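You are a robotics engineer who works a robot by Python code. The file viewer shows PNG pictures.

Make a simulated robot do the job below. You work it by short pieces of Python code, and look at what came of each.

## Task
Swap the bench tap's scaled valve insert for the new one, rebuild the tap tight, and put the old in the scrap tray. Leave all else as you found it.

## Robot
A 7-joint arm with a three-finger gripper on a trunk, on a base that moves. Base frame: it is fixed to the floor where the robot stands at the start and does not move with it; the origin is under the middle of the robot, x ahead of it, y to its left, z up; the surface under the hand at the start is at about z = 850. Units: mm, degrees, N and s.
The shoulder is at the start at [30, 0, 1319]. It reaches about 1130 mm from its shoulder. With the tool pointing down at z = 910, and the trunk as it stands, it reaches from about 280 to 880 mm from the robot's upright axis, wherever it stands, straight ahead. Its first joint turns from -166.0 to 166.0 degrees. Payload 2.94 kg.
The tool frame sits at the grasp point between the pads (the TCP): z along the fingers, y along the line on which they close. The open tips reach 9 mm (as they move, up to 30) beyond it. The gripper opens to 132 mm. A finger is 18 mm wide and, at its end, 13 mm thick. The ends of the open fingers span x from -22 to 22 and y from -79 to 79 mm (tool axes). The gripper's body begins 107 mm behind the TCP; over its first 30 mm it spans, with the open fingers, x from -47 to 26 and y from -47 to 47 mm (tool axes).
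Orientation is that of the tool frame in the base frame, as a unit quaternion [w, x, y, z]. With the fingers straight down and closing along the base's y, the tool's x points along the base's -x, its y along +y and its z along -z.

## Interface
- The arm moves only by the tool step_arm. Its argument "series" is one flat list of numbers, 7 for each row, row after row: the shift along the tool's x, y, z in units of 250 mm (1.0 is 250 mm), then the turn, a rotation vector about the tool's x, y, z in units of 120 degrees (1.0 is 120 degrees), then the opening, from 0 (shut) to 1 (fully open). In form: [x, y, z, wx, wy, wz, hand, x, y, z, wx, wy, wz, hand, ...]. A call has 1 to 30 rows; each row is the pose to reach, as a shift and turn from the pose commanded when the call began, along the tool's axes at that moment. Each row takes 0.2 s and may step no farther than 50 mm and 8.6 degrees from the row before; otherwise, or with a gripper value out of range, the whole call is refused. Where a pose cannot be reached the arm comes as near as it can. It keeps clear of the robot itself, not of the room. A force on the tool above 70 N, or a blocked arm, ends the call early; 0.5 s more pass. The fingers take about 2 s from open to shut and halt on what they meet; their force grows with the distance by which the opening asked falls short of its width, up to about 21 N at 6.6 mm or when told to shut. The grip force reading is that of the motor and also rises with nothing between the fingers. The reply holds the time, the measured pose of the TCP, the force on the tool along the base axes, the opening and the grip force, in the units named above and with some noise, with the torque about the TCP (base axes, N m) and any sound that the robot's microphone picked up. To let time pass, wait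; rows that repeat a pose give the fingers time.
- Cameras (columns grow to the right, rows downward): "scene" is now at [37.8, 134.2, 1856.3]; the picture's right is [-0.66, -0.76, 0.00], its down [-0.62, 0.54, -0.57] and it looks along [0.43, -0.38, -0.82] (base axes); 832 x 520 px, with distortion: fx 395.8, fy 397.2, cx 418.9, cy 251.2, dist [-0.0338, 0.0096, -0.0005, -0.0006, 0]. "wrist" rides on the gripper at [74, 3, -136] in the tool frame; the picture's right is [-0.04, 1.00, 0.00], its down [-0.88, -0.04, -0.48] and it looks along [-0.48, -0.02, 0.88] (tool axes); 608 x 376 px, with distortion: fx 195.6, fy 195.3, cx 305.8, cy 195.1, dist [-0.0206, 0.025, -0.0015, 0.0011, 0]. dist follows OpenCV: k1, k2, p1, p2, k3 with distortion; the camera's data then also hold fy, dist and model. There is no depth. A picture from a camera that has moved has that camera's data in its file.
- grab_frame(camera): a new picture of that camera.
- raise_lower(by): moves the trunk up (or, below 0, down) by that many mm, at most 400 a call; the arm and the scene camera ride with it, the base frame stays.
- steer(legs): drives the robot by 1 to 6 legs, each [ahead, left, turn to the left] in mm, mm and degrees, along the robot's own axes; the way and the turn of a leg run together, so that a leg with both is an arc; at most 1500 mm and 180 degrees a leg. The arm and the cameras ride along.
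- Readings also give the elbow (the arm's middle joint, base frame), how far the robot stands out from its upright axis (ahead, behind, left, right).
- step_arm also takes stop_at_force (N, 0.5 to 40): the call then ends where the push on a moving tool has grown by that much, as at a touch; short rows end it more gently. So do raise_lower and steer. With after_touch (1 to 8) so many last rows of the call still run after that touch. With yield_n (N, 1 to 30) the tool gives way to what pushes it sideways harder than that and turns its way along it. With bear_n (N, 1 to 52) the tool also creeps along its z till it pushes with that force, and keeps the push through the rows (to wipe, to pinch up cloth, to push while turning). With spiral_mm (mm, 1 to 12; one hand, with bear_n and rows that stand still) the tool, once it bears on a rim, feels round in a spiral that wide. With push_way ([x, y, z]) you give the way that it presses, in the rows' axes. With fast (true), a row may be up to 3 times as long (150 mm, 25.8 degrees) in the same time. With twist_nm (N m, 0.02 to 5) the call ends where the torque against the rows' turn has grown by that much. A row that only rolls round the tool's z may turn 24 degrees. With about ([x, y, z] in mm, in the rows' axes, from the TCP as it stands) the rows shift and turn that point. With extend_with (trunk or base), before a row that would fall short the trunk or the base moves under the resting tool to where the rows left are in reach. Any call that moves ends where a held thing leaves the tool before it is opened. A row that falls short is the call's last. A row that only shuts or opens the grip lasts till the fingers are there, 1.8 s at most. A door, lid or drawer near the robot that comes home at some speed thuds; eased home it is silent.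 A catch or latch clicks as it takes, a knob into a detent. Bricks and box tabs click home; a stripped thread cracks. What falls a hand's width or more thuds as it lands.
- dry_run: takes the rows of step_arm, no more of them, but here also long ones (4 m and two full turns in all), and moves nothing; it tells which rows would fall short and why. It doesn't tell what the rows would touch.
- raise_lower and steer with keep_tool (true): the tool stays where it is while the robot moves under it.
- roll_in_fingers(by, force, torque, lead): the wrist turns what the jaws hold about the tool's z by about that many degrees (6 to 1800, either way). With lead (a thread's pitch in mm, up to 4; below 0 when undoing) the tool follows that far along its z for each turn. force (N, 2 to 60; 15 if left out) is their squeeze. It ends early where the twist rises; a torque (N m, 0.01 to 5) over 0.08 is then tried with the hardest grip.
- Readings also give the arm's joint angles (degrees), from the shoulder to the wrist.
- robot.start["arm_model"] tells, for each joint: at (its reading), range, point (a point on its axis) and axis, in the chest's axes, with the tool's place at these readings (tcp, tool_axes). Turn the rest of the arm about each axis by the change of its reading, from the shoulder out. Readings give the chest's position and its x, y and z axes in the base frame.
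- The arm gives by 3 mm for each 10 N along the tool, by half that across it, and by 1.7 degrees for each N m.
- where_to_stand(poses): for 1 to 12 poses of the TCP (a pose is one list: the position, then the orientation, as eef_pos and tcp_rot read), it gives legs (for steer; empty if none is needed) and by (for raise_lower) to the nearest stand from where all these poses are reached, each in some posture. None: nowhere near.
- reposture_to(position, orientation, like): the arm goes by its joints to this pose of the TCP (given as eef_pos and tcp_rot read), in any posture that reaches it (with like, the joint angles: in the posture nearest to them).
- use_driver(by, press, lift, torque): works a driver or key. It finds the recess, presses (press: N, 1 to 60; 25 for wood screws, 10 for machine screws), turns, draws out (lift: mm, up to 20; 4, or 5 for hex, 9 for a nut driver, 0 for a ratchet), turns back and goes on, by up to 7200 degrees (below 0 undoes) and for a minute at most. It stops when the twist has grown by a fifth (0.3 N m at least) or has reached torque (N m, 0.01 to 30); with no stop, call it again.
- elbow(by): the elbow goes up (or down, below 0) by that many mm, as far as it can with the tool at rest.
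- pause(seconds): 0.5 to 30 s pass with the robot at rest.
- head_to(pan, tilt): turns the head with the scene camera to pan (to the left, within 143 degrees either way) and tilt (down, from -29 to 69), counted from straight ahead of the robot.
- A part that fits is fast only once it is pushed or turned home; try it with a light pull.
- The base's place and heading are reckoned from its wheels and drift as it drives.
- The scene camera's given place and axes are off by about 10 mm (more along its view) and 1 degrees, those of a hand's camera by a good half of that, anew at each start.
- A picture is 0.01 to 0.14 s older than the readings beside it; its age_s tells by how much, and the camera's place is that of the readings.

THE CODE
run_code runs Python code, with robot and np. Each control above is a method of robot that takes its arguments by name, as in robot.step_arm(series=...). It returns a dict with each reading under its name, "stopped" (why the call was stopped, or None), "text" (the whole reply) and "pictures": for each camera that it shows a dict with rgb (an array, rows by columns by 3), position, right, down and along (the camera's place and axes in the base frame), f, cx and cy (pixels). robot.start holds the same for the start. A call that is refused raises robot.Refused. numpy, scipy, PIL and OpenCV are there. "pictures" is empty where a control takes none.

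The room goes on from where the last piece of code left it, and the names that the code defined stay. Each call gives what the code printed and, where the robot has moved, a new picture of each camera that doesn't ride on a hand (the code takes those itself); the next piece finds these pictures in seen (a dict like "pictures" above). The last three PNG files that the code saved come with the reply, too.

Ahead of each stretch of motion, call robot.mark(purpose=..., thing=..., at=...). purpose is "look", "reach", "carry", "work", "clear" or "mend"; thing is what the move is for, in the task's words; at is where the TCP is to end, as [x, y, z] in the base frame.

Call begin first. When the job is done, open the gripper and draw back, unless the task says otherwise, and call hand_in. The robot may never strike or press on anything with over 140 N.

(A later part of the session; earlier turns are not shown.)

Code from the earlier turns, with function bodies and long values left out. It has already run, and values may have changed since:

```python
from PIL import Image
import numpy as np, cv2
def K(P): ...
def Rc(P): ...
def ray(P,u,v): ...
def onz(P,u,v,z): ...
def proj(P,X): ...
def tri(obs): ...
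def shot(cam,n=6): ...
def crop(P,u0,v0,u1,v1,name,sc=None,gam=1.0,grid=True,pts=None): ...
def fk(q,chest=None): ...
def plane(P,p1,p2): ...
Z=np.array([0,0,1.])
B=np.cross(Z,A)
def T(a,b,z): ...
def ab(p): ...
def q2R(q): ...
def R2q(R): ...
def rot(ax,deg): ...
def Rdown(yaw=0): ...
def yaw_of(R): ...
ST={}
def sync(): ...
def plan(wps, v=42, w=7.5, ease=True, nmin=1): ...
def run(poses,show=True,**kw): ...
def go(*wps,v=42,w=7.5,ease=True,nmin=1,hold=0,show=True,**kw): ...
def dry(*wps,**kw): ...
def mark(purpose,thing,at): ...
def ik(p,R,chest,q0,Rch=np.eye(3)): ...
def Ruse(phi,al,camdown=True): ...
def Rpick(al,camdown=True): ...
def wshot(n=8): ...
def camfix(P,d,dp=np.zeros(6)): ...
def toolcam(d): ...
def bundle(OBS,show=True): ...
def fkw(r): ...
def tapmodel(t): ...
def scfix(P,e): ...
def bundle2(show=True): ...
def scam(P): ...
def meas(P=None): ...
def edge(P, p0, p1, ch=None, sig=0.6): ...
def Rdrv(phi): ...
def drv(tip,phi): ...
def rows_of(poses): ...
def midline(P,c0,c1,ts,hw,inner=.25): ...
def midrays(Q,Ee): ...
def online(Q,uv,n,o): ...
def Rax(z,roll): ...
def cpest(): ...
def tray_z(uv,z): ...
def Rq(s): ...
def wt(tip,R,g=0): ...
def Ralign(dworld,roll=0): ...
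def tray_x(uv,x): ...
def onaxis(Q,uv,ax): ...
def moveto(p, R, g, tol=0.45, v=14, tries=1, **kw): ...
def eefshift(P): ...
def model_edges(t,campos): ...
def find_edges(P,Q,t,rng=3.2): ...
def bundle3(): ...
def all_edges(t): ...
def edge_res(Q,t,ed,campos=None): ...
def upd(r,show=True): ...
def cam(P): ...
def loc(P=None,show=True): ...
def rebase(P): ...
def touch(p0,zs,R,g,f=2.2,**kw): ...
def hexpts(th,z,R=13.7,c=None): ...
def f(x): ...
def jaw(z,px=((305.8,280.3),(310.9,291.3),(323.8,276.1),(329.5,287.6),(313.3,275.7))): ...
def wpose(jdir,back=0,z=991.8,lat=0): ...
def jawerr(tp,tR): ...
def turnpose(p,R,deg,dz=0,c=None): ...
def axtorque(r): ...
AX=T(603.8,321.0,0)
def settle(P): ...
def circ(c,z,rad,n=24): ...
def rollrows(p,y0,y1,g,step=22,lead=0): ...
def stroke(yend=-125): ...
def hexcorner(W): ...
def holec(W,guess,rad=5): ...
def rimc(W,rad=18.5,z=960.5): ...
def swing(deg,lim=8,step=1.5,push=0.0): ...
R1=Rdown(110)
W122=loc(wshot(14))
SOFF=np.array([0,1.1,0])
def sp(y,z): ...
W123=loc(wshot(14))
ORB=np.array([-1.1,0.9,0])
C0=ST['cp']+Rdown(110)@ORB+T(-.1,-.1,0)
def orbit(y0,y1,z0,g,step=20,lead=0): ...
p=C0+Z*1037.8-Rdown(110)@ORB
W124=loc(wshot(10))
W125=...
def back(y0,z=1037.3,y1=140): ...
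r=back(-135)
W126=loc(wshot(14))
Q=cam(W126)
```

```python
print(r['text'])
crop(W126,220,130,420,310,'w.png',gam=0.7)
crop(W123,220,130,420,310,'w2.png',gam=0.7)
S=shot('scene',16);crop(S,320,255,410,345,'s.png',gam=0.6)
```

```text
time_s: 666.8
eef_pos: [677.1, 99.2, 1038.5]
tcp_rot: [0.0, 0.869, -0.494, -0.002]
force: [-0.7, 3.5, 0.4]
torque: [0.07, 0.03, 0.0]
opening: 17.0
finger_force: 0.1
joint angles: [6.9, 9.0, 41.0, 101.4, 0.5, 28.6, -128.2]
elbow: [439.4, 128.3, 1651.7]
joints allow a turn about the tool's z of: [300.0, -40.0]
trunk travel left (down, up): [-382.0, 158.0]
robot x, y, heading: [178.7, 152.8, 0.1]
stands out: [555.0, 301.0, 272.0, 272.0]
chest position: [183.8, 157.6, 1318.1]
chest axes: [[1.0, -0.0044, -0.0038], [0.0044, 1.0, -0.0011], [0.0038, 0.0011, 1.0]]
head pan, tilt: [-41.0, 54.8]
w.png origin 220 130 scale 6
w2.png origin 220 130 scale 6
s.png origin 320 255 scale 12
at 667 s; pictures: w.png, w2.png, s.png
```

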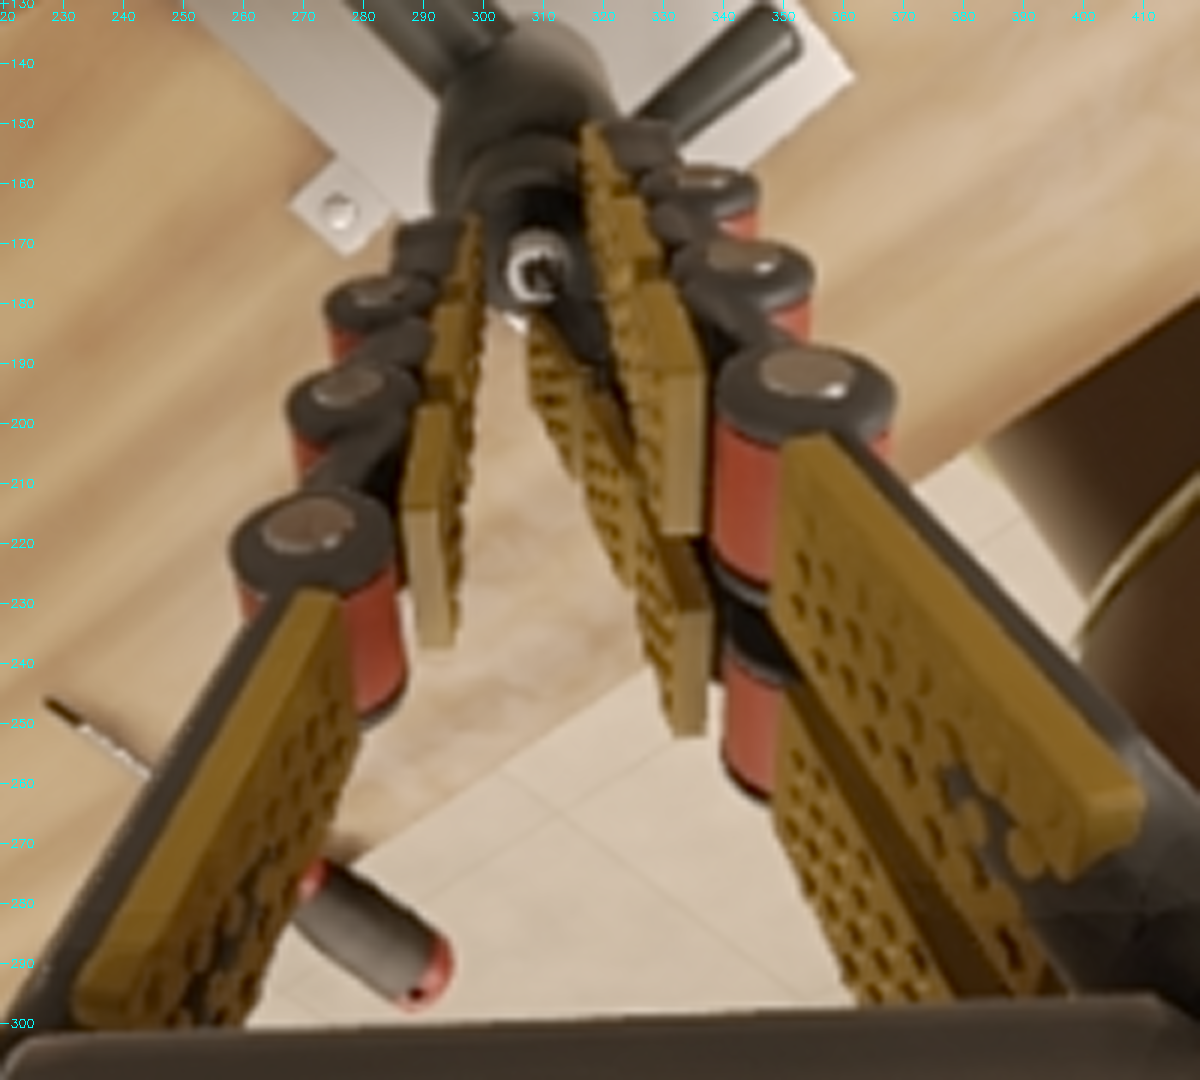

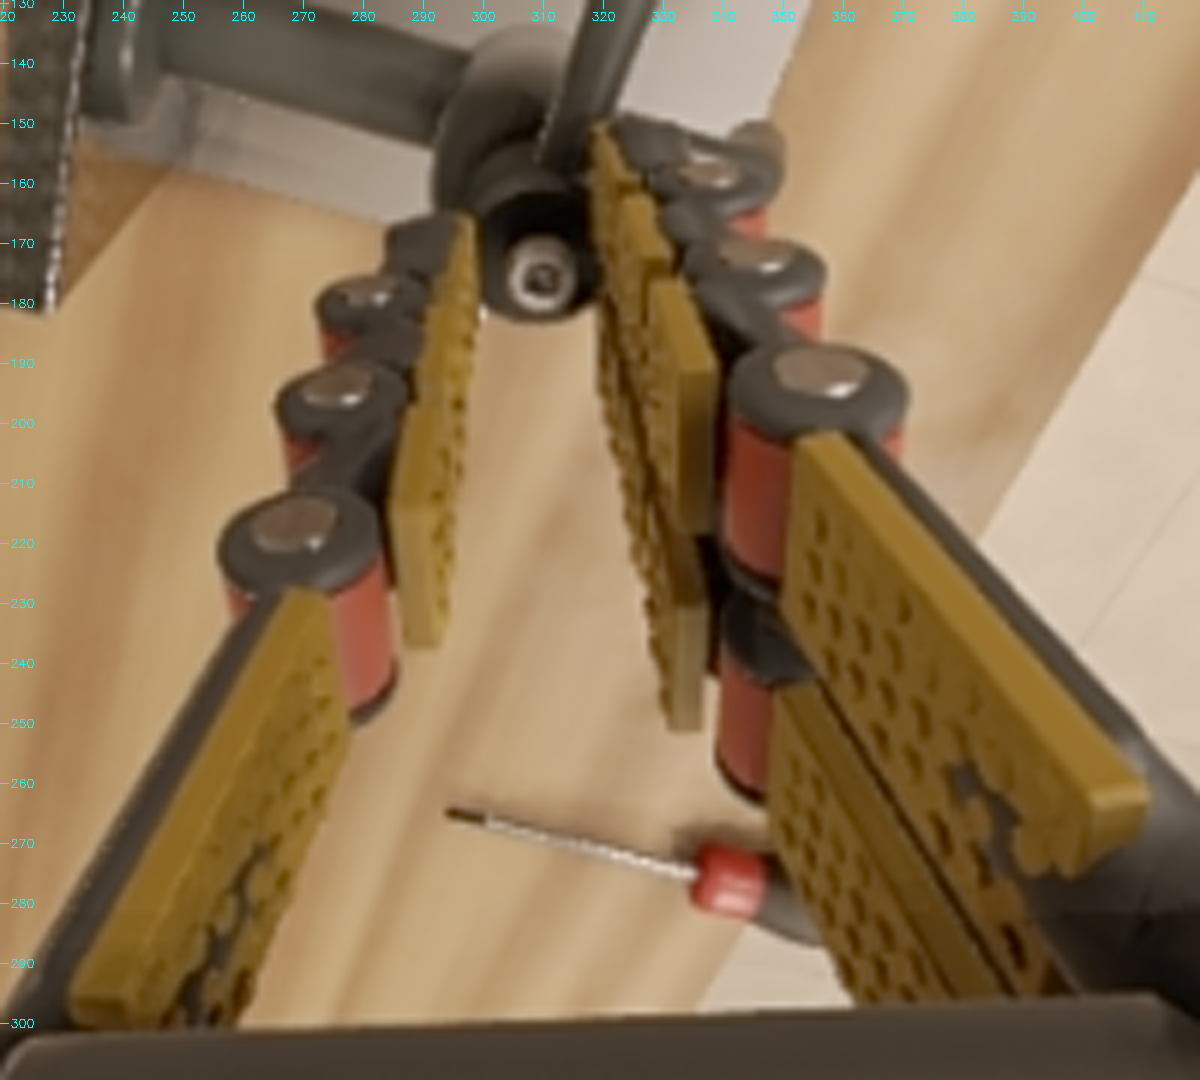

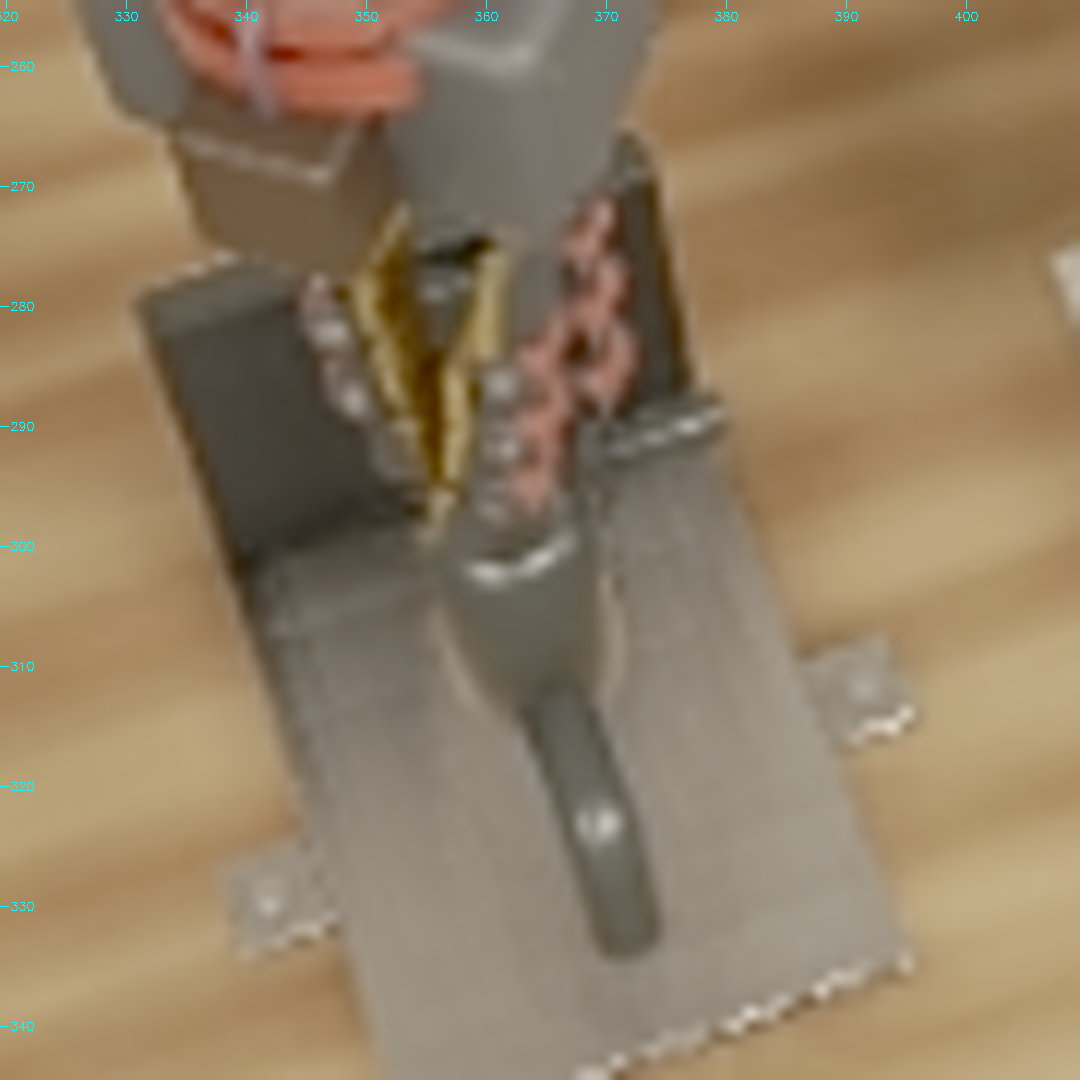

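```python
R0=ST['cR'].copy();p=ST['cp']-R0[:,0]*2.0
mark('mend','lever screw',p)
r=run([(p,R0,17),(p,R0,23)])
W127=loc(wshot(14));print('err',ab(W127['tcp']-AX+Rdown(140)@SOFF));Q=cam(W127)
crop(W127,285,150,335,200,'w.png',gam=0.55,pts=np.r_[proj(Q,circ(AX,1013,5.5,12)),proj(Q,circ(AX,1005.8,10.5,24))])
crop(W127,220,130,420,310,'w2.png',gam=0.7)
```

```text
t 667.7 abz [ 603.35  323.01 1037.85] yaw 139.9 zax [ -0.28   0.03 -57.3 ] F [1.16 0.31 0.5 ] M [-0.02 -0.02  0.01] open 22.3 ff 0.1 q [   7.    9.   41.  102.    0.   29. -127.] stop None {}
loc [ 603.42  322.71 1037.55] vs readings [ 0.07 -0.3  -0.3 ] n 59 sd [0.15 0.17 0.39]
err [  -1.08    0.87 1037.55]
w.png origin 285 150 scale 22
w2.png origin 220 130 scale 6
at 668 s; pictures: scene, w.png, w2.png
```

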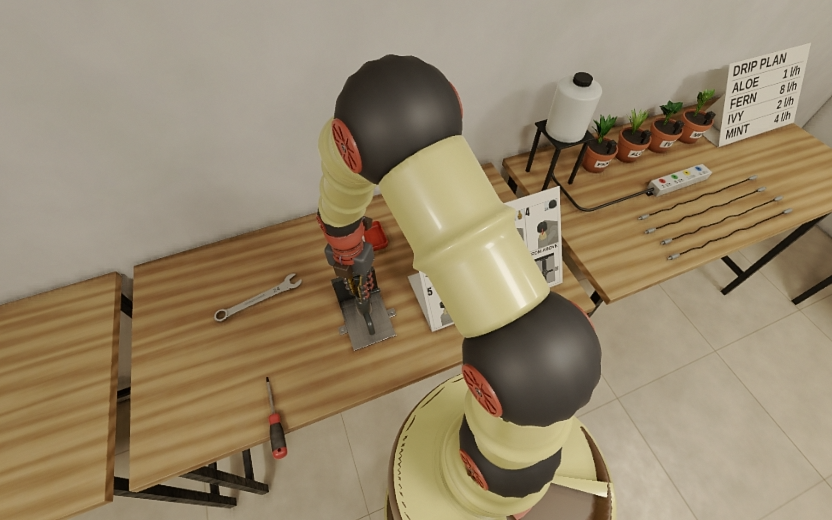

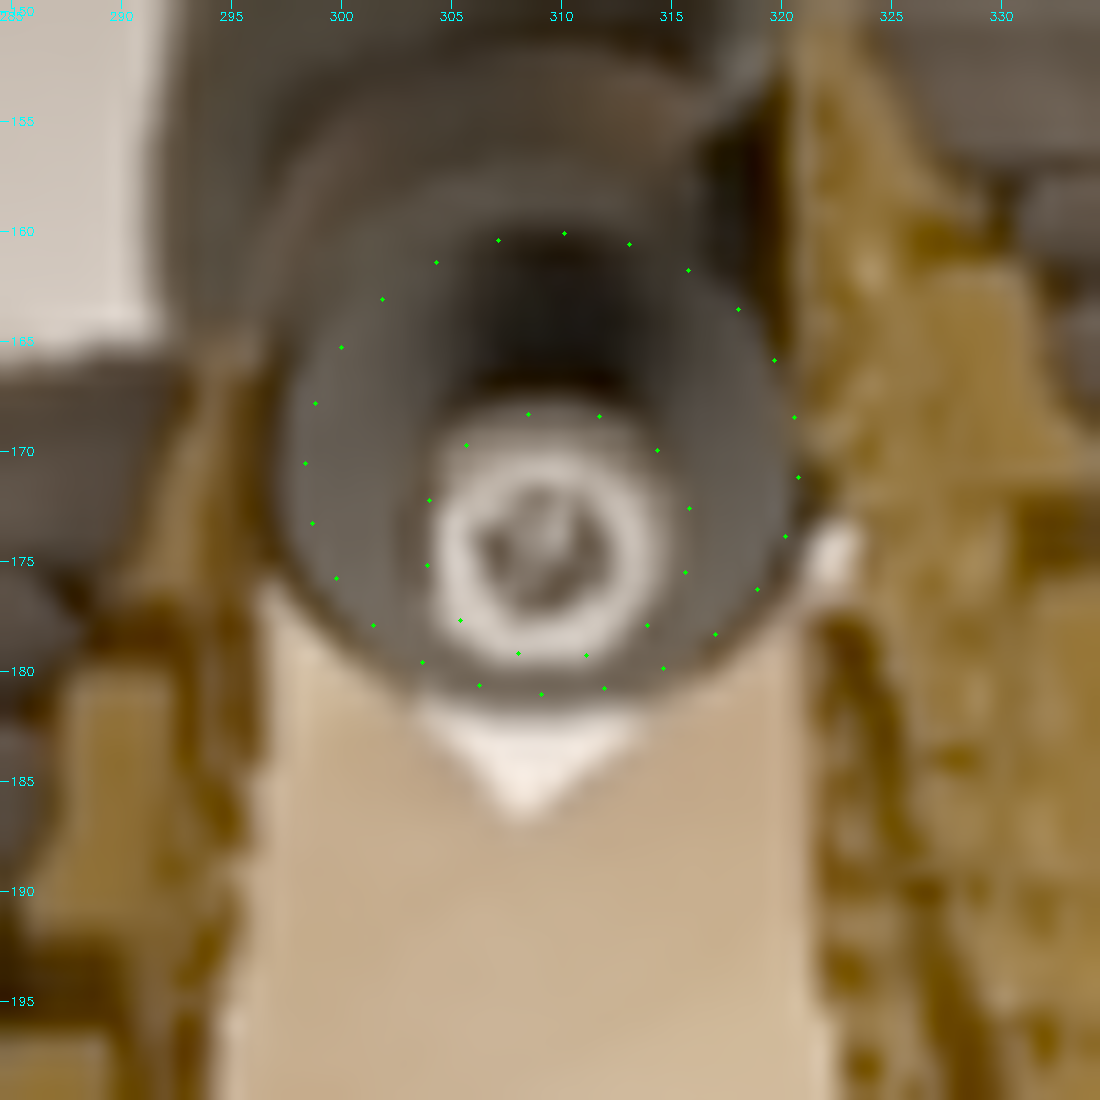

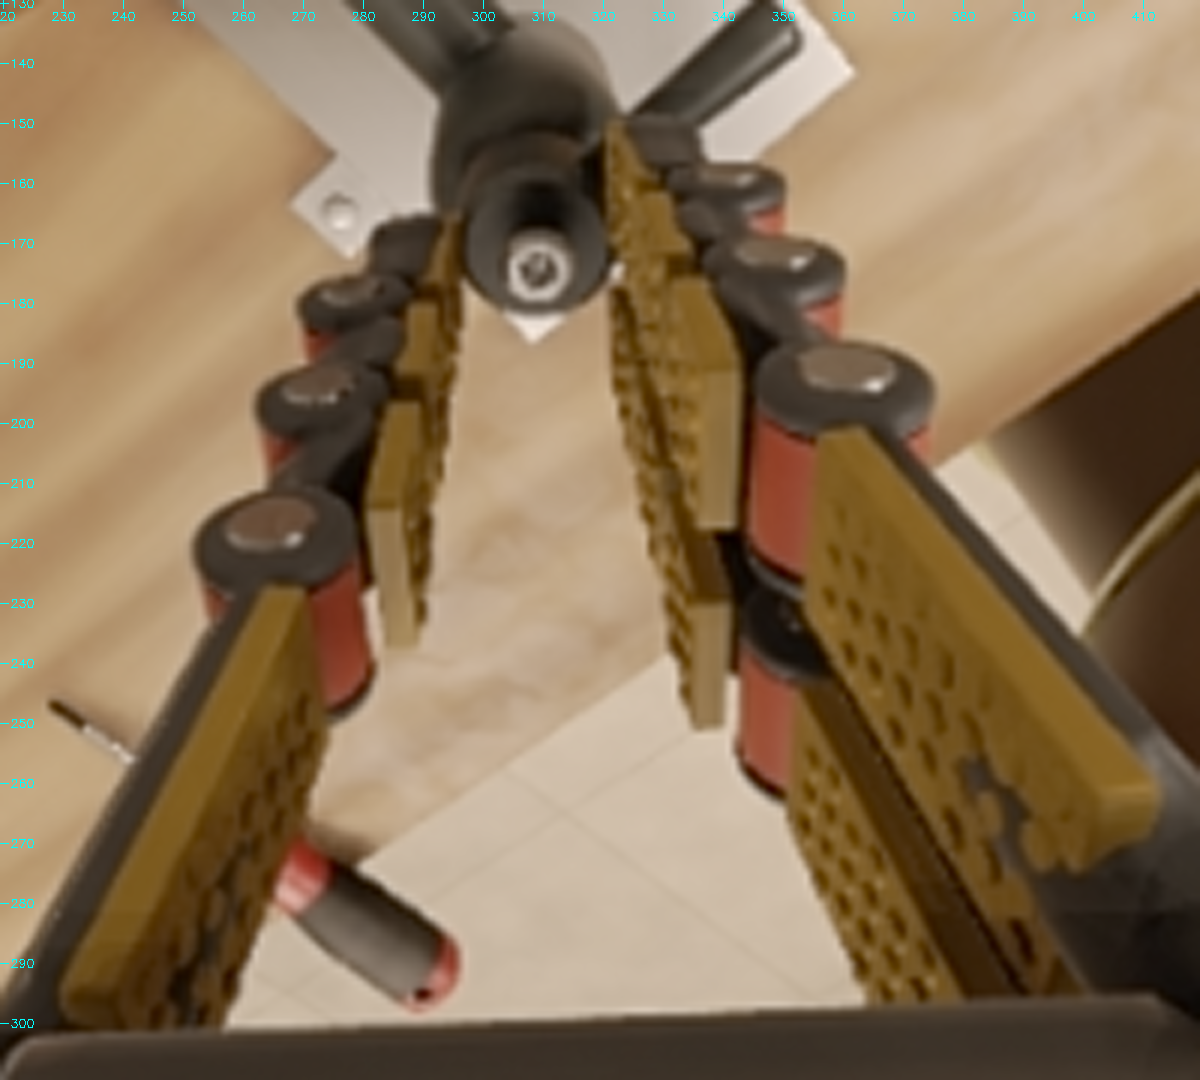

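```python
SOFF=np.array([-0.2,1.0,0])
e=W127['tcp']-(AX-Rdown(140)@SOFF);e[2]=0;print(ab(e))
C0=ST['cp']-e*0.8+Rdown(140)@ORB;C0[2]=0
ZC=ST['cp'][2]-(W127['tcp'][2]-1037.5)
def fwd(g=3.0):
    p=C0+Z*ZC-Rdown(140)@ORB
    r=run([(p,Rdown(140),ST['g']),(p,Rdown(140),g)])
    if not 5.5<r['opening']<11: return None
    return run(orbit(140,-135,ZC,g,step=18,lead=0.9),twist_nm=0.12)
def opn():
    p,R0=ST['cp'].copy(),ST['cR'].copy()
    return run([(p,R0,24),(p,R0,24)])
mark('work','lever screw',C0+Z*ZC)
r=fwd()
W128=loc(wshot(8));print('err',ab(W128['tcp']-AX+Rdown(-135)@SOFF))
r=opn()
W129=loc(wshot(14));print('err',ab(W129['tcp']-AX+Rdown(-135)@SOFF));Q=cam(W129)
crop(W129,285,150,335,200,'w.png',gam=0.55,pts=np.r_[proj(Q,circ(AX,1013,5.5,12)),proj(Q,circ(AX,1005.8,10.5,24))])
```

```text
[-1.17  1.08  0.  ]
t 669.2 abz [ 604.74  321.87 1038.24] yaw 139.9 zax [ -0.21  -0.02 -57.3 ] F [ 1.79 -0.85  1.5 ] M [ 0.   -0.04 -0.03] open 8.1 ff 15.9 q [   7.    9.   41.  101.    0.   29. -127.] stop None {}
t 673.0 abz [ 602.2   322.03 1037.52] yaw -135.1 zax [ -0.11  -0.05 -57.3 ] F [ 2.22 -3.24  3.  ] M [-0.02 -0.13 -0.01] open 7.5 ff 15.1 q [  7.   9.  41. 102.   0.  28. 148.] stop None {}
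loc [ 603.01  322.22 1037.99] vs readings [0.81 0.18 0.46] n 66 sd [0.16 0.19 0.33]
err [  -0.23    0.37 1037.99]
t 674.8 abz [ 602.54  322.28 1038.22] yaw -135.0 zax [ -0.13  -0.01 -57.3 ] F [0.72 0.36 2.  ] M [ 0.04 -0.05 -0.02] open 24.0 ff 0.1 q [  7.   9.  41. 102.   0.  28. 148.] stop None {'mean force': [1.09, 0.7, 2.34]}
loc [ 603.05  322.54 1038.29] vs readings [0.51 0.26 0.07] n 74 sd [0.14 0.16 0.31]
err [  -0.19    0.69 1038.29]
w.png origin 285 150 scale 22
at 675 s; pictures: scene, w.png
```

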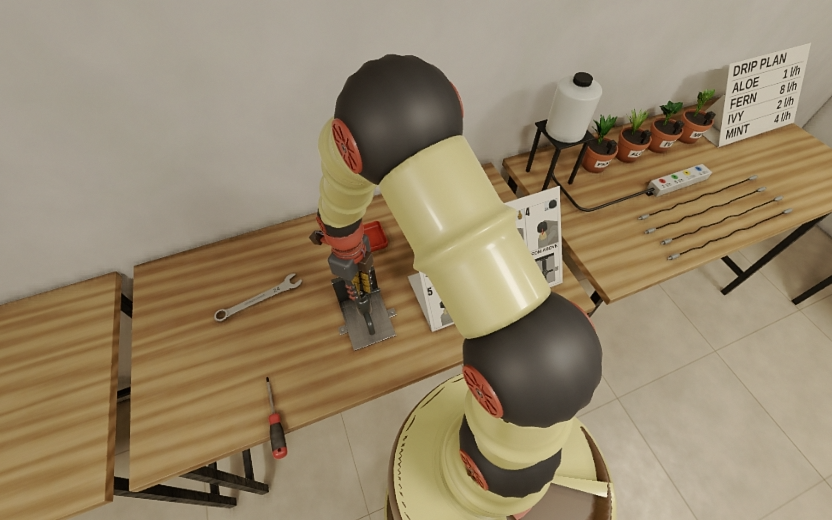

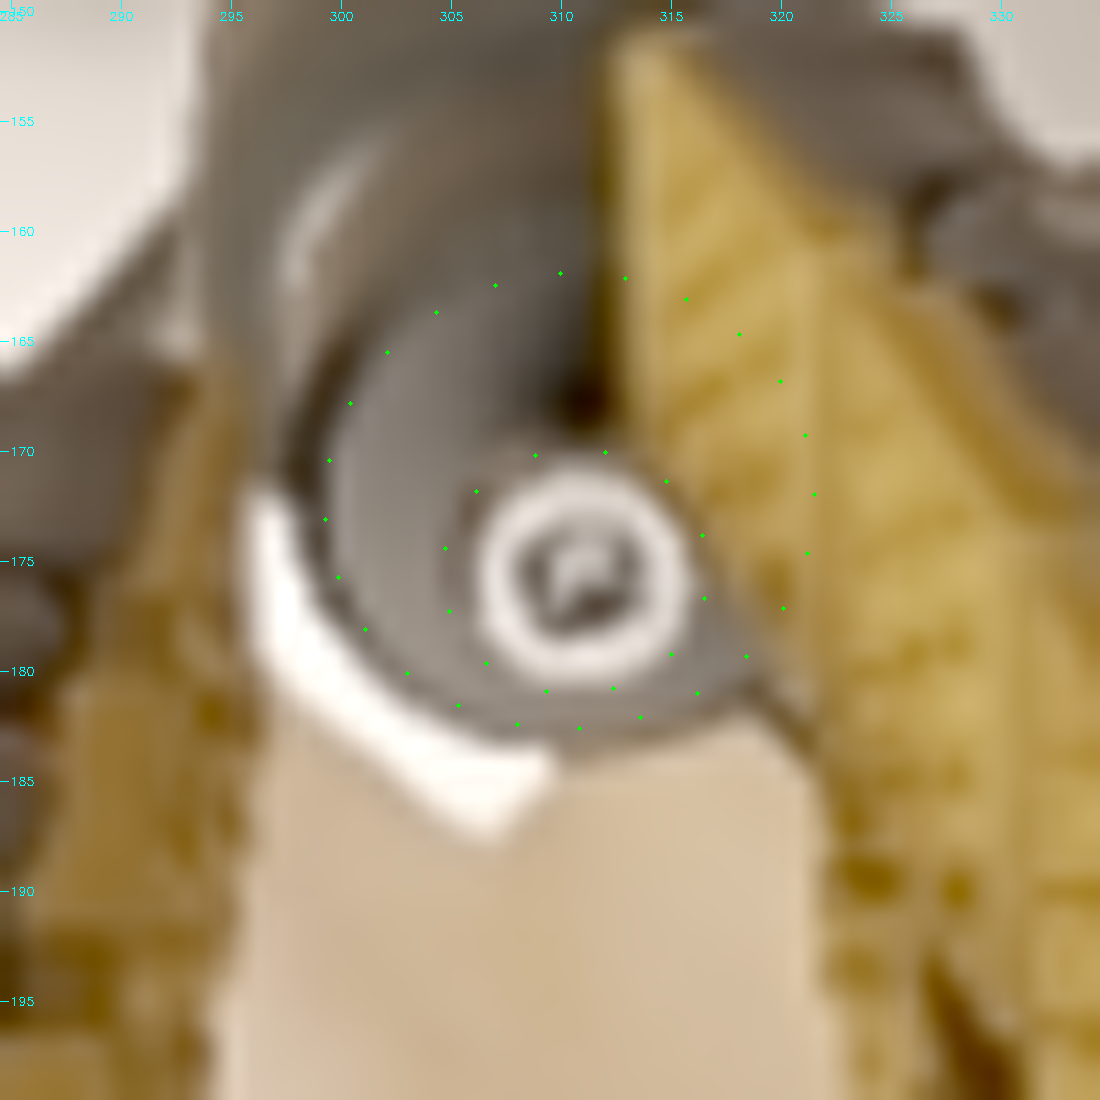

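```python
def back2():
    p,R0=ST['cp'].copy(),ST['cR'].copy();y0=yaw_of(R0)
    o=orbit(y0,140,ZC,24,step=22);n=len(o)
    hs=np.r_[[9]*(n-4),8,6,3,0];gs=np.r_[[24]*(n-4),23,21,20,19]
    return run([(p+Z*4,R0,24),(p+Z*8.5,R0,24)]+[(a+Z*h,b,g) for (a,b,_),h,g in zip(o,hs,gs)])
r=back2()
W130=loc(wshot(14));e=W130['tcp']-(AX-Rdown(140)@SOFF);print('err',ab(e));Q=cam(W130)
crop(W130,285,150,335,200,'w.png',gam=0.55,pts=np.r_[proj(Q,circ(AX,1013,5.5,12)),proj(Q,circ(AX,1005.8,10.5,24))])
```

```text
Traceback (most recent call last):
  File "code170", line 6, in <module>
    r=back2()
  File "code170", line 5, in back2
    return run([(p+Z*4,R0,24),(p+Z*8.5,R0,24)]+[(a+Z*h,b,g) for (a,b,_),h,g in zip(o,hs,gs)])
  File "code5", line 48, in run
    r=upd(robot.step_arm(series=rows_of(ch),**kw),show)
          ~~~~~~~~~~~~~~^^^^^^^^^^^^^^^^^^^^^^^^^
Refused: row 14 steps farther than a row can; nothing moved
at 675 s; pictures: scene
```

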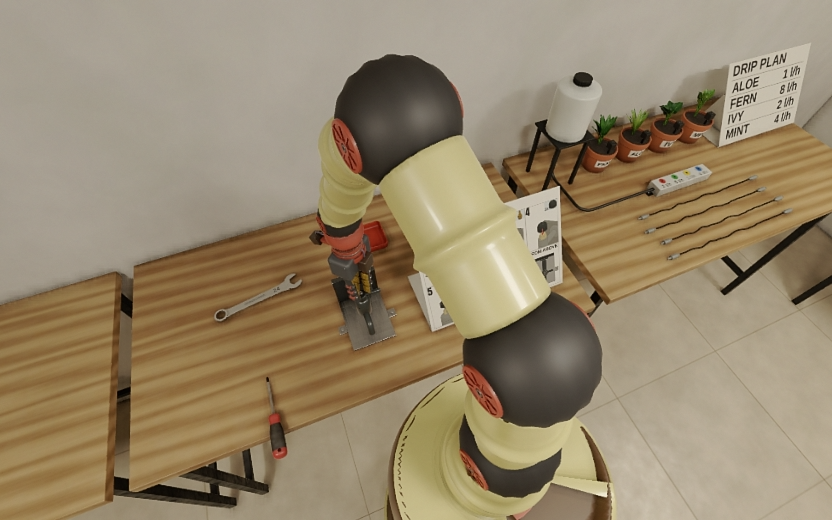

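```python
def op(y,z,g): return (C0+Z*z-Rdown(y)@ORB,Rdown(y),g)
def back2(h=8.5):
    y0=yaw_of(ST['cR'])
    ys=np.linspace(y0+7,130,int(np.ceil((123-y0)/22.5))+1)[1:]
    return run([op(y0,ZC+h/2,24),op(y0+7,ZC+h,24)]+[op(y,ZC+h,24) for y in ys]+[op(137.5,ZC+h*.45,21),op(140,ZC,19)])
r=back2()
W130=loc(wshot(14));e=W130['tcp']-(AX-Rdown(140)@SOFF);print('err',ab(e));Q=cam(W130)
crop(W130,285,150,335,200,'w.png',gam=0.55,pts=np.r_[proj(Q,circ(AX,1013,5.5,12)),proj(Q,circ(AX,1005.8,10.5,24))])
```

```text
t 678.5 abz [ 604.44  322.19 1038.24] yaw 140.0 zax [ -0.16  -0.07 -57.3 ] F [ 0.83 -0.55 -0.1 ] M [-0.01  0.01  0.01] open 18.6 ff 0.0 q [   7.    9.   40.  102.   -0.   28. -127.] stop None {}
loc [ 604.57  322.19 1037.99] vs readings [ 0.13  0.   -0.26] n 56 sd [0.16 0.18 0.4 ]
err [  -0.03    0.55 1037.99]
w.png origin 285 150 scale 22
at 679 s; pictures: scene, w.png
```

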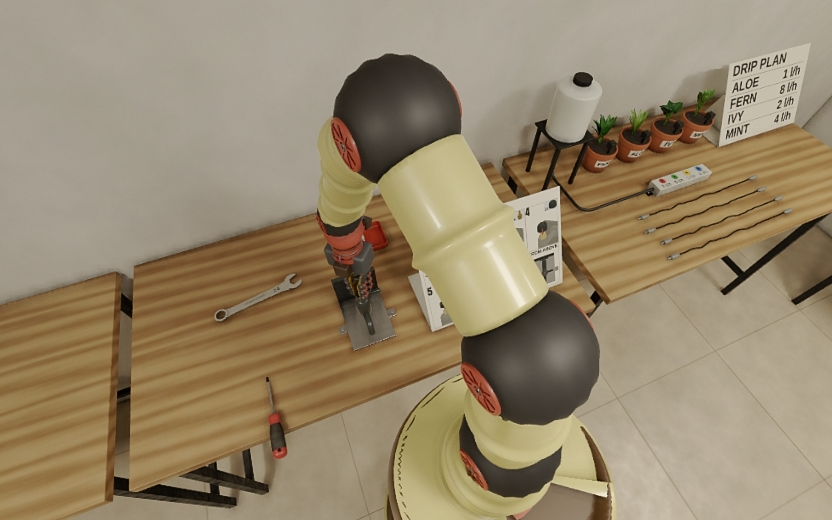

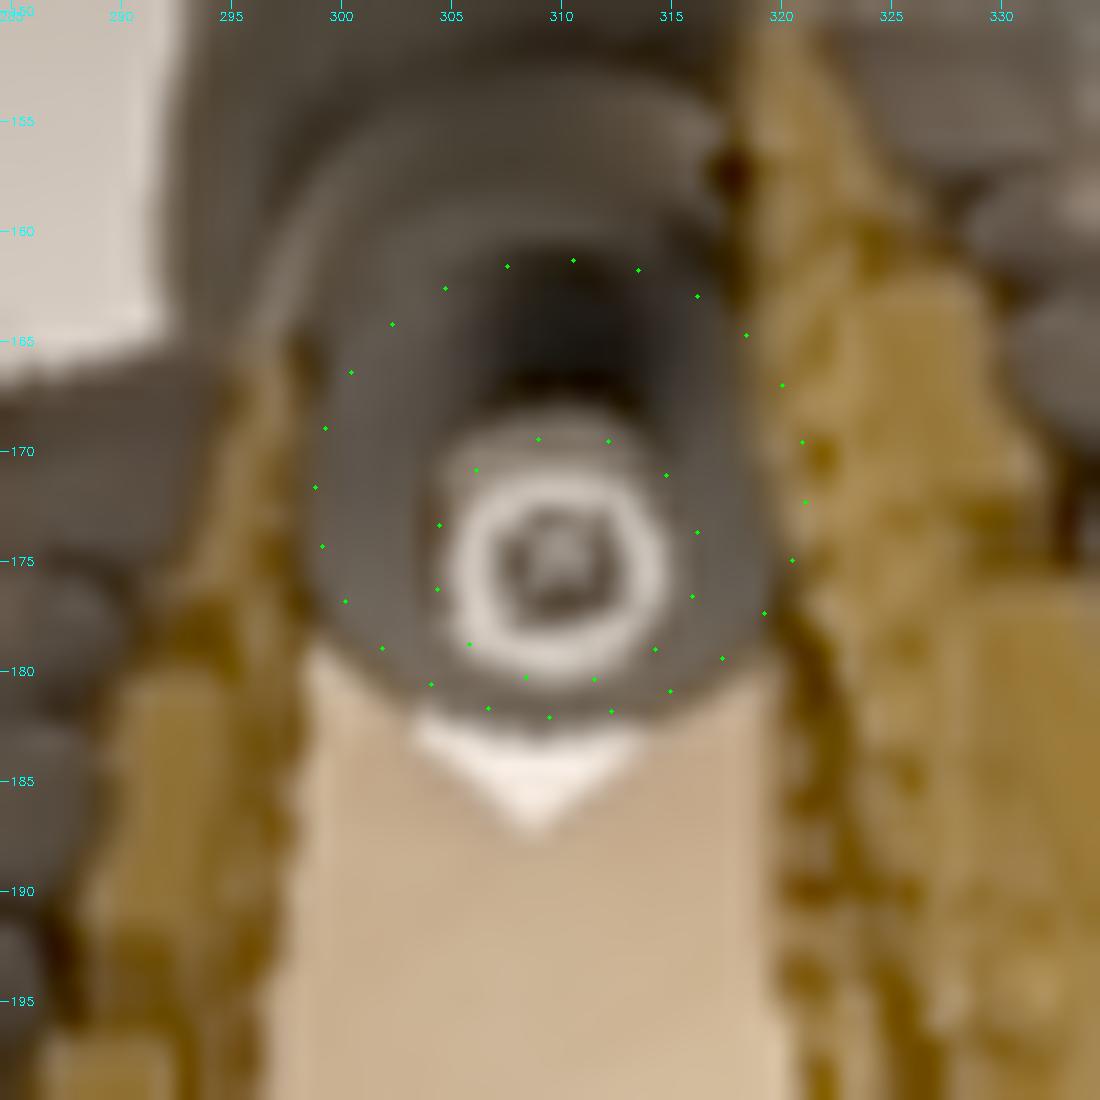

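```python
def cycle():
    global ZC,C0,Wl
    r=fwd()
    if r is None: print('no grip');return None
    stop=r['stopped']
    if stop: return r
    opn1=run([(ST['cp'],ST['cR'],24)],show=False)
    ZC=ZC-0.6 if Wl['tcp'][2]>1036.9 else ZC
    r=back2()
    Wl=loc(wshot(12),show=False);e=Wl['tcp']-(AX-Rdown(140)@SOFF);print('err',ab(e));e[2]=0
    if np.linalg.norm(e)>0.5: C0=C0-0.5*e
    return r
Wl=W130;C0=C0-B*0.3;ims=[]
for k in range(2):
    r=cycle();Q=cam(Wl)
    crop(Wl,292,155,328,190,'t.png',gam=0.55,sc=18,pts=np.r_[proj(Q,circ(AX,1013,5.5,12)),proj(Q,circ(AX,1005.8,10.5,24))]);ims.append(np.array(Image.open('t.png')))
    if r is None or r['stopped']: break
Image.fromarray(np.hstack(ims)).save('t.png')
```

```text
t 680.0 abz [ 605.13  323.22 1037.06] yaw 140.1 zax [ -0.21  -0.21 -57.3 ] F [ 1.25 -0.83 -0.1 ] M [-0.01 -0.01  0.  ] open 8.2 ff 12.9 q [   7.   10.   40.  102.   -0.   29. -127.] stop None {}
t 683.9 abz [ 602.9   322.39 1036.69] yaw -135.0 zax [  0.16  -0.15 -57.3 ] F [ 2.67 -3.61  0.7 ] M [-0.08 -0.14 -0.02] open 7.6 ff 12.6 q [  6.   9.  40. 102.  -0.  28. 148.] stop None {}
t 689.4 abz [ 603.16  321.17 1036.5 ] yaw 139.9 zax [ -0.35  -0.27 -57.3 ] F [ 0.06  0.13 -0.9 ] M [0.02 0.03 0.  ] open 18.8 ff 0.1 q [   7.   10.   40.  102.   -0.   28. -127.] stop None {}
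err [  -0.97    0.02 1037.25]
t.png origin 292 155 scale 18
t 690.7 abz [ 605.62  321.82 1036.69] yaw 139.9 zax [ -0.22   0.08 -57.3 ] F [ 1.62 -0.38  0.3 ] M [ 0.04 -0.06 -0.02] open 8.8 ff 16.2 q [   7.   10.   40.  102.    0.   28. -128.] stop None {}
t 694.5 abz [ 602.83  322.8  1037.15] yaw -135.0 zax [  0.12  -0.02 -57.3 ] F [ 2.95 -2.02 -0.1 ] M [-0.01 -0.17 -0.02] open 7.3 ff 14.9 q [  6.   9.  40. 102.  -0.  28. 148.] stop None {}
t 700.2 abz [ 603.44  321.49 1035.65] yaw 140.0 zax [ -0.12  -0.26 -57.3 ] F [0.28 0.1  0.  ] M [ 0.05 -0.04  0.  ] open 18.6 ff 0.1 q [   7.   10.   40.  102.   -0.   28. -127.] stop None {}
err [  -0.64    0.37 1036.66]
t.png origin 292 155 scale 18
at 700 s; pictures: scene, t.png
```

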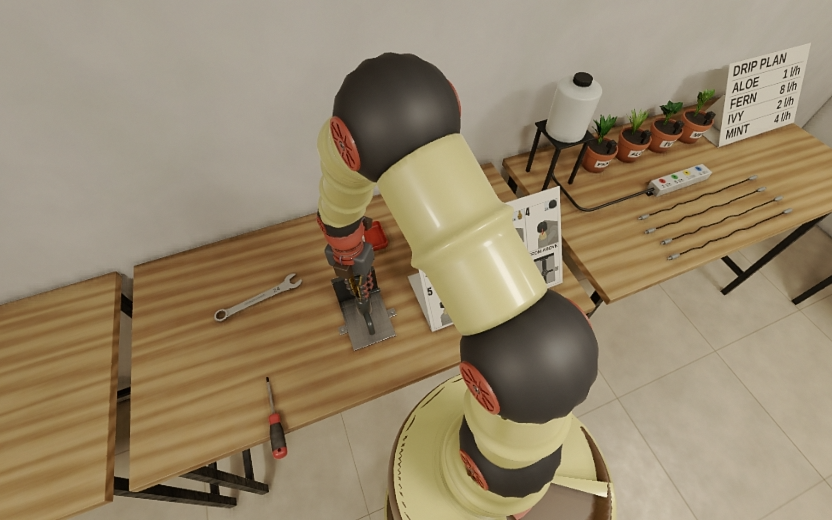

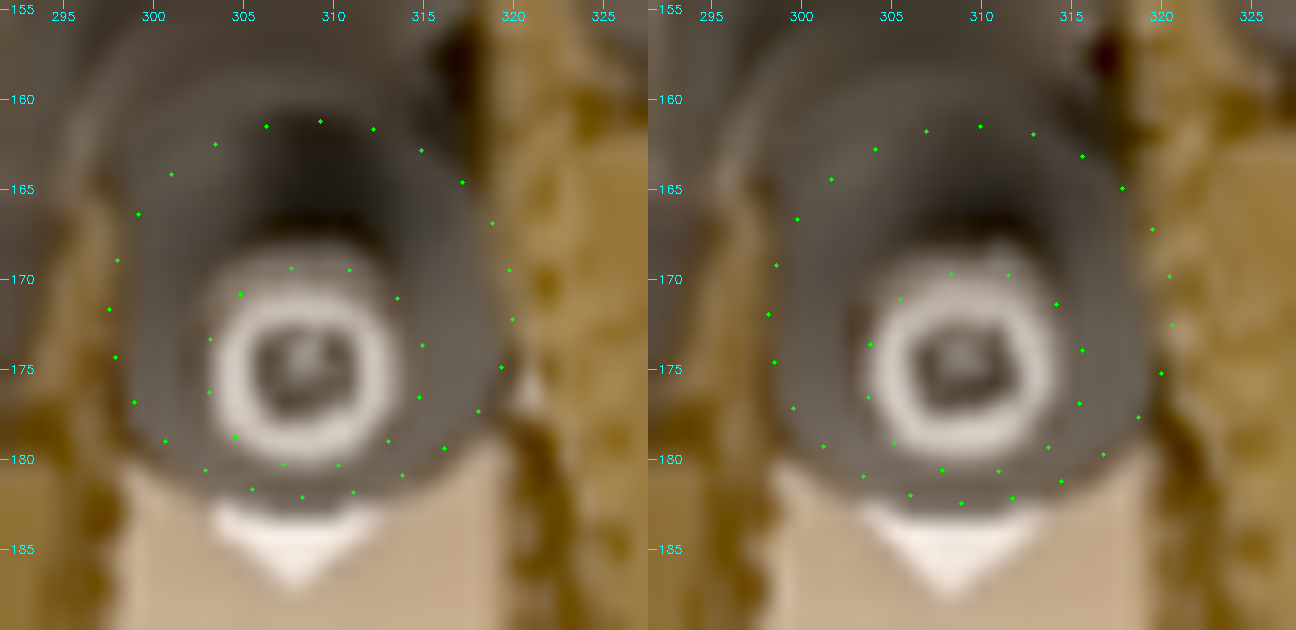

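```python
ims=[]
for k in range(3):
    r=cycle();Q=cam(Wl)
    crop(Wl,294,155,324,190,'t.png',gam=0.55,sc=16,pts=np.r_[proj(Q,circ(AX,1013,5.5,12)),proj(Q,circ(AX,1005.8,10.5,24))]);ims.append(np.array(Image.open('t.png')))
    if r is None or r['stopped']: break
Image.fromarray(np.hstack(ims)).save('t.png')
```

```text
t 701.3 abz [ 604.4   322.89 1036.63] yaw 140.1 zax [ -0.05  -0.33 -57.3 ] F [1.26 1.83 0.8 ] M [ 0.03 -0.06  0.02] open 7.4 ff 13.7 q [   7.   10.   40.  102.   -0.   28. -127.] stop None {}
t 705.2 abz [ 603.4   322.14 1036.79] yaw -135.3 zax [ -0.07  -0.47 -57.3 ] F [-0.25 -2.85  3.5 ] M [-0.08 -0.08  0.01] open 7.4 ff 13.0 q [  6.  10.  40. 102.  -1.  28. 149.] stop None {}
t 710.6 abz [ 603.81  322.46 1035.91] yaw 140.0 zax [ -0.28  -0.18 -57.3 ] F [-0.32 -0.01  0.9 ] M [0.02 0.01 0.01] open 18.8 ff 0.0 q [   7.   10.   40.  102.   -0.   28. -127.] stop None {}
err [  -0.61    0.69 1036.42]
t.png origin 294 155 scale 16
t 711.8 abz [ 605.08  322.11 1036.56] yaw 139.9 zax [ -0.17  -0.28 -57.3 ] F [2.29 1.03 0.  ] M [ 0.   -0.04  0.03] open 7.9 ff 16.9 q [   7.   10.   40.  102.   -0.   28. -127.] stop None {}
t 715.6 abz [ 603.07  321.75 1035.84] yaw -135.0 zax [ -0.18  -0.24 -57.3 ] F [ 0.4 -2.3  2. ] M [-0.08 -0.04  0.01] open 7.2 ff 16.0 q [  6.  10.  40. 102.  -0.  28. 148.] stop None {}
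t 720.1 abz [ 603.91  320.97 1036.55] yaw 140.0 zax [ -0.27  -0.17 -57.3 ] F [ 0.71 -0.49 -0.3 ] M [-0.01 -0.   -0.02] open 18.8 ff 0.0 q [   7.   10.   40.  102.    0.   28. -127.] stop None {}
err [  -0.22   -0.39 1037.28]
t.png origin 294 155 scale 16
t 721.1 abz [ 605.46  322.49 1036.89] yaw 140.0 zax [ -0.16  -0.09 -57.3 ] F [ 2.37  2.87 -0.6 ] M [ 0.05 -0.04  0.02] open 7.4 ff 15.3 q [   7.   10.   40.  102.    0.   28. -127.] stop None {'mean force': [1.22, 0.49, -0.15]}
t 724.9 abz [ 603.55  322.04 1035.41] yaw -135.2 zax [ -0.15  -0.32 -57.3 ] F [ 1.03 -2.29  0.  ] M [ 0.   -0.04  0.03] open 7.2 ff 13.9 q [  6.  10.  40. 102.  -1.  28. 149.] stop None {}
t 730.0 abz [ 604.67  321.01 1035.94] yaw 140.1 zax [ -0.21  -0.15 -57.3 ] F [ 0.79 -0.14  0.6 ] M [ 0.01 -0.02 -0.02] open 18.9 ff 0.0 q [   7.   10.   40.  102.   -0.   28. -127.] stop None {}
err [   0.39   -0.36 1036.08]
t.png origin 294 155 scale 16
at 730 s; pictures: scene, t.png
```

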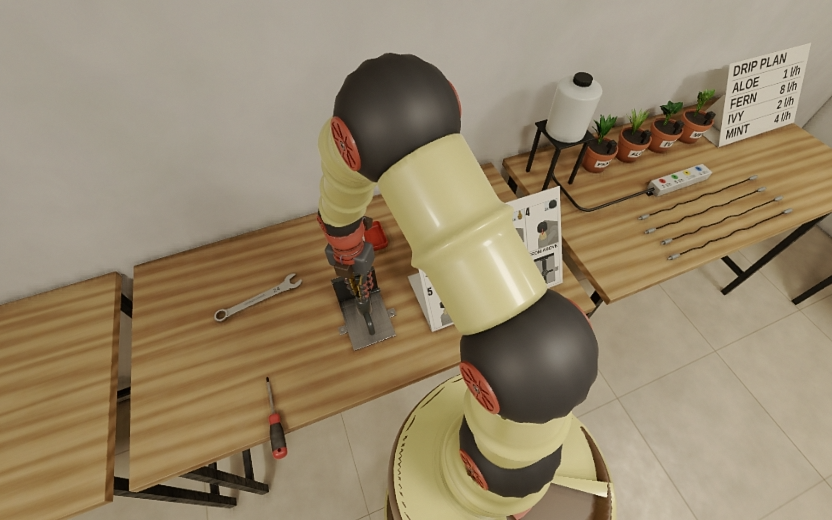

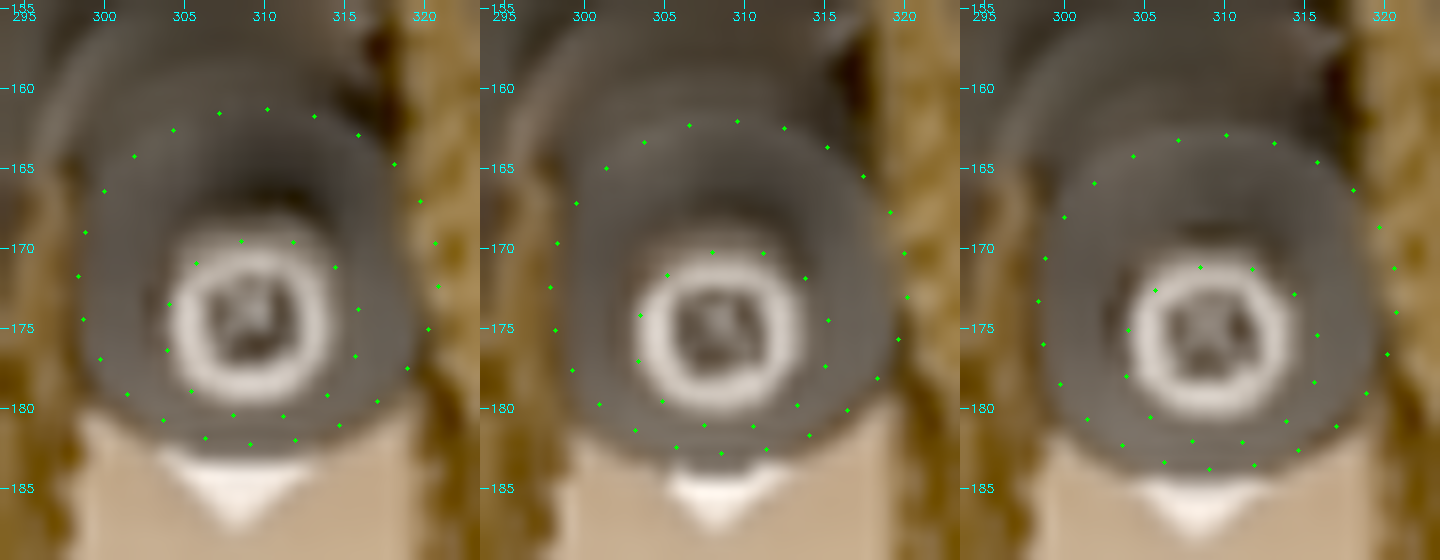

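```python
p=C0+Z*ZC-Rdown(140)@ORB
r=run([(p,Rdown(140),0)])
r=run(orbit(140,-135,ZC,0,step=14,lead=0.6),twist_nm=0.1)
W131=loc(wshot(12));Q=cam(W131);print('err',ab(W131['tcp']-AX+ST['R']@SOFF))
crop(W131,285,150,335,200,'w.png',gam=0.55,pts=np.r_[proj(Q,circ(AX,1013,5.5,12)),proj(Q,circ(AX,1005.8,10.5,24))])
crop(W131,220,90,420,250,'w2.png',gam=0.7)
```

```text
t 730.9 abz [ 605.08  322.82 1035.38] yaw 140.1 zax [ -0.22  -0.05 -57.3 ] F [ 1.55  3.1  -0.2 ] M [ 0.1  -0.03 -0.03] open 8.3 ff 20.8 q [   7.   10.   40.  102.    0.   28. -127.] stop None {}
t 734.4 abz [ 605.21  320.82 1035.02] yaw 29.6 zax [  0.07  -0.25 -57.3 ] F [ 2.91 -0.13  0.1 ] M [ 0.03 -0.06  0.  ] open 7.2 ff 20.9 q [  7.  10.  40. 102.  -0.  28. -17.] stop stopped in row 10: the torque grew by the amount asked; the commanded pose is now the measured one {}
loc [ 605.04  320.13 1034.63] vs readings [-0.17 -0.68 -0.39] n 65 sd [0.19 0.19 0.3 ]
err [   0.92    0.1  1034.63]
w.png origin 285 150 scale 22
w2.png origin 220 90 scale 6
at 734 s; pictures: scene, w.png, w2.png
```

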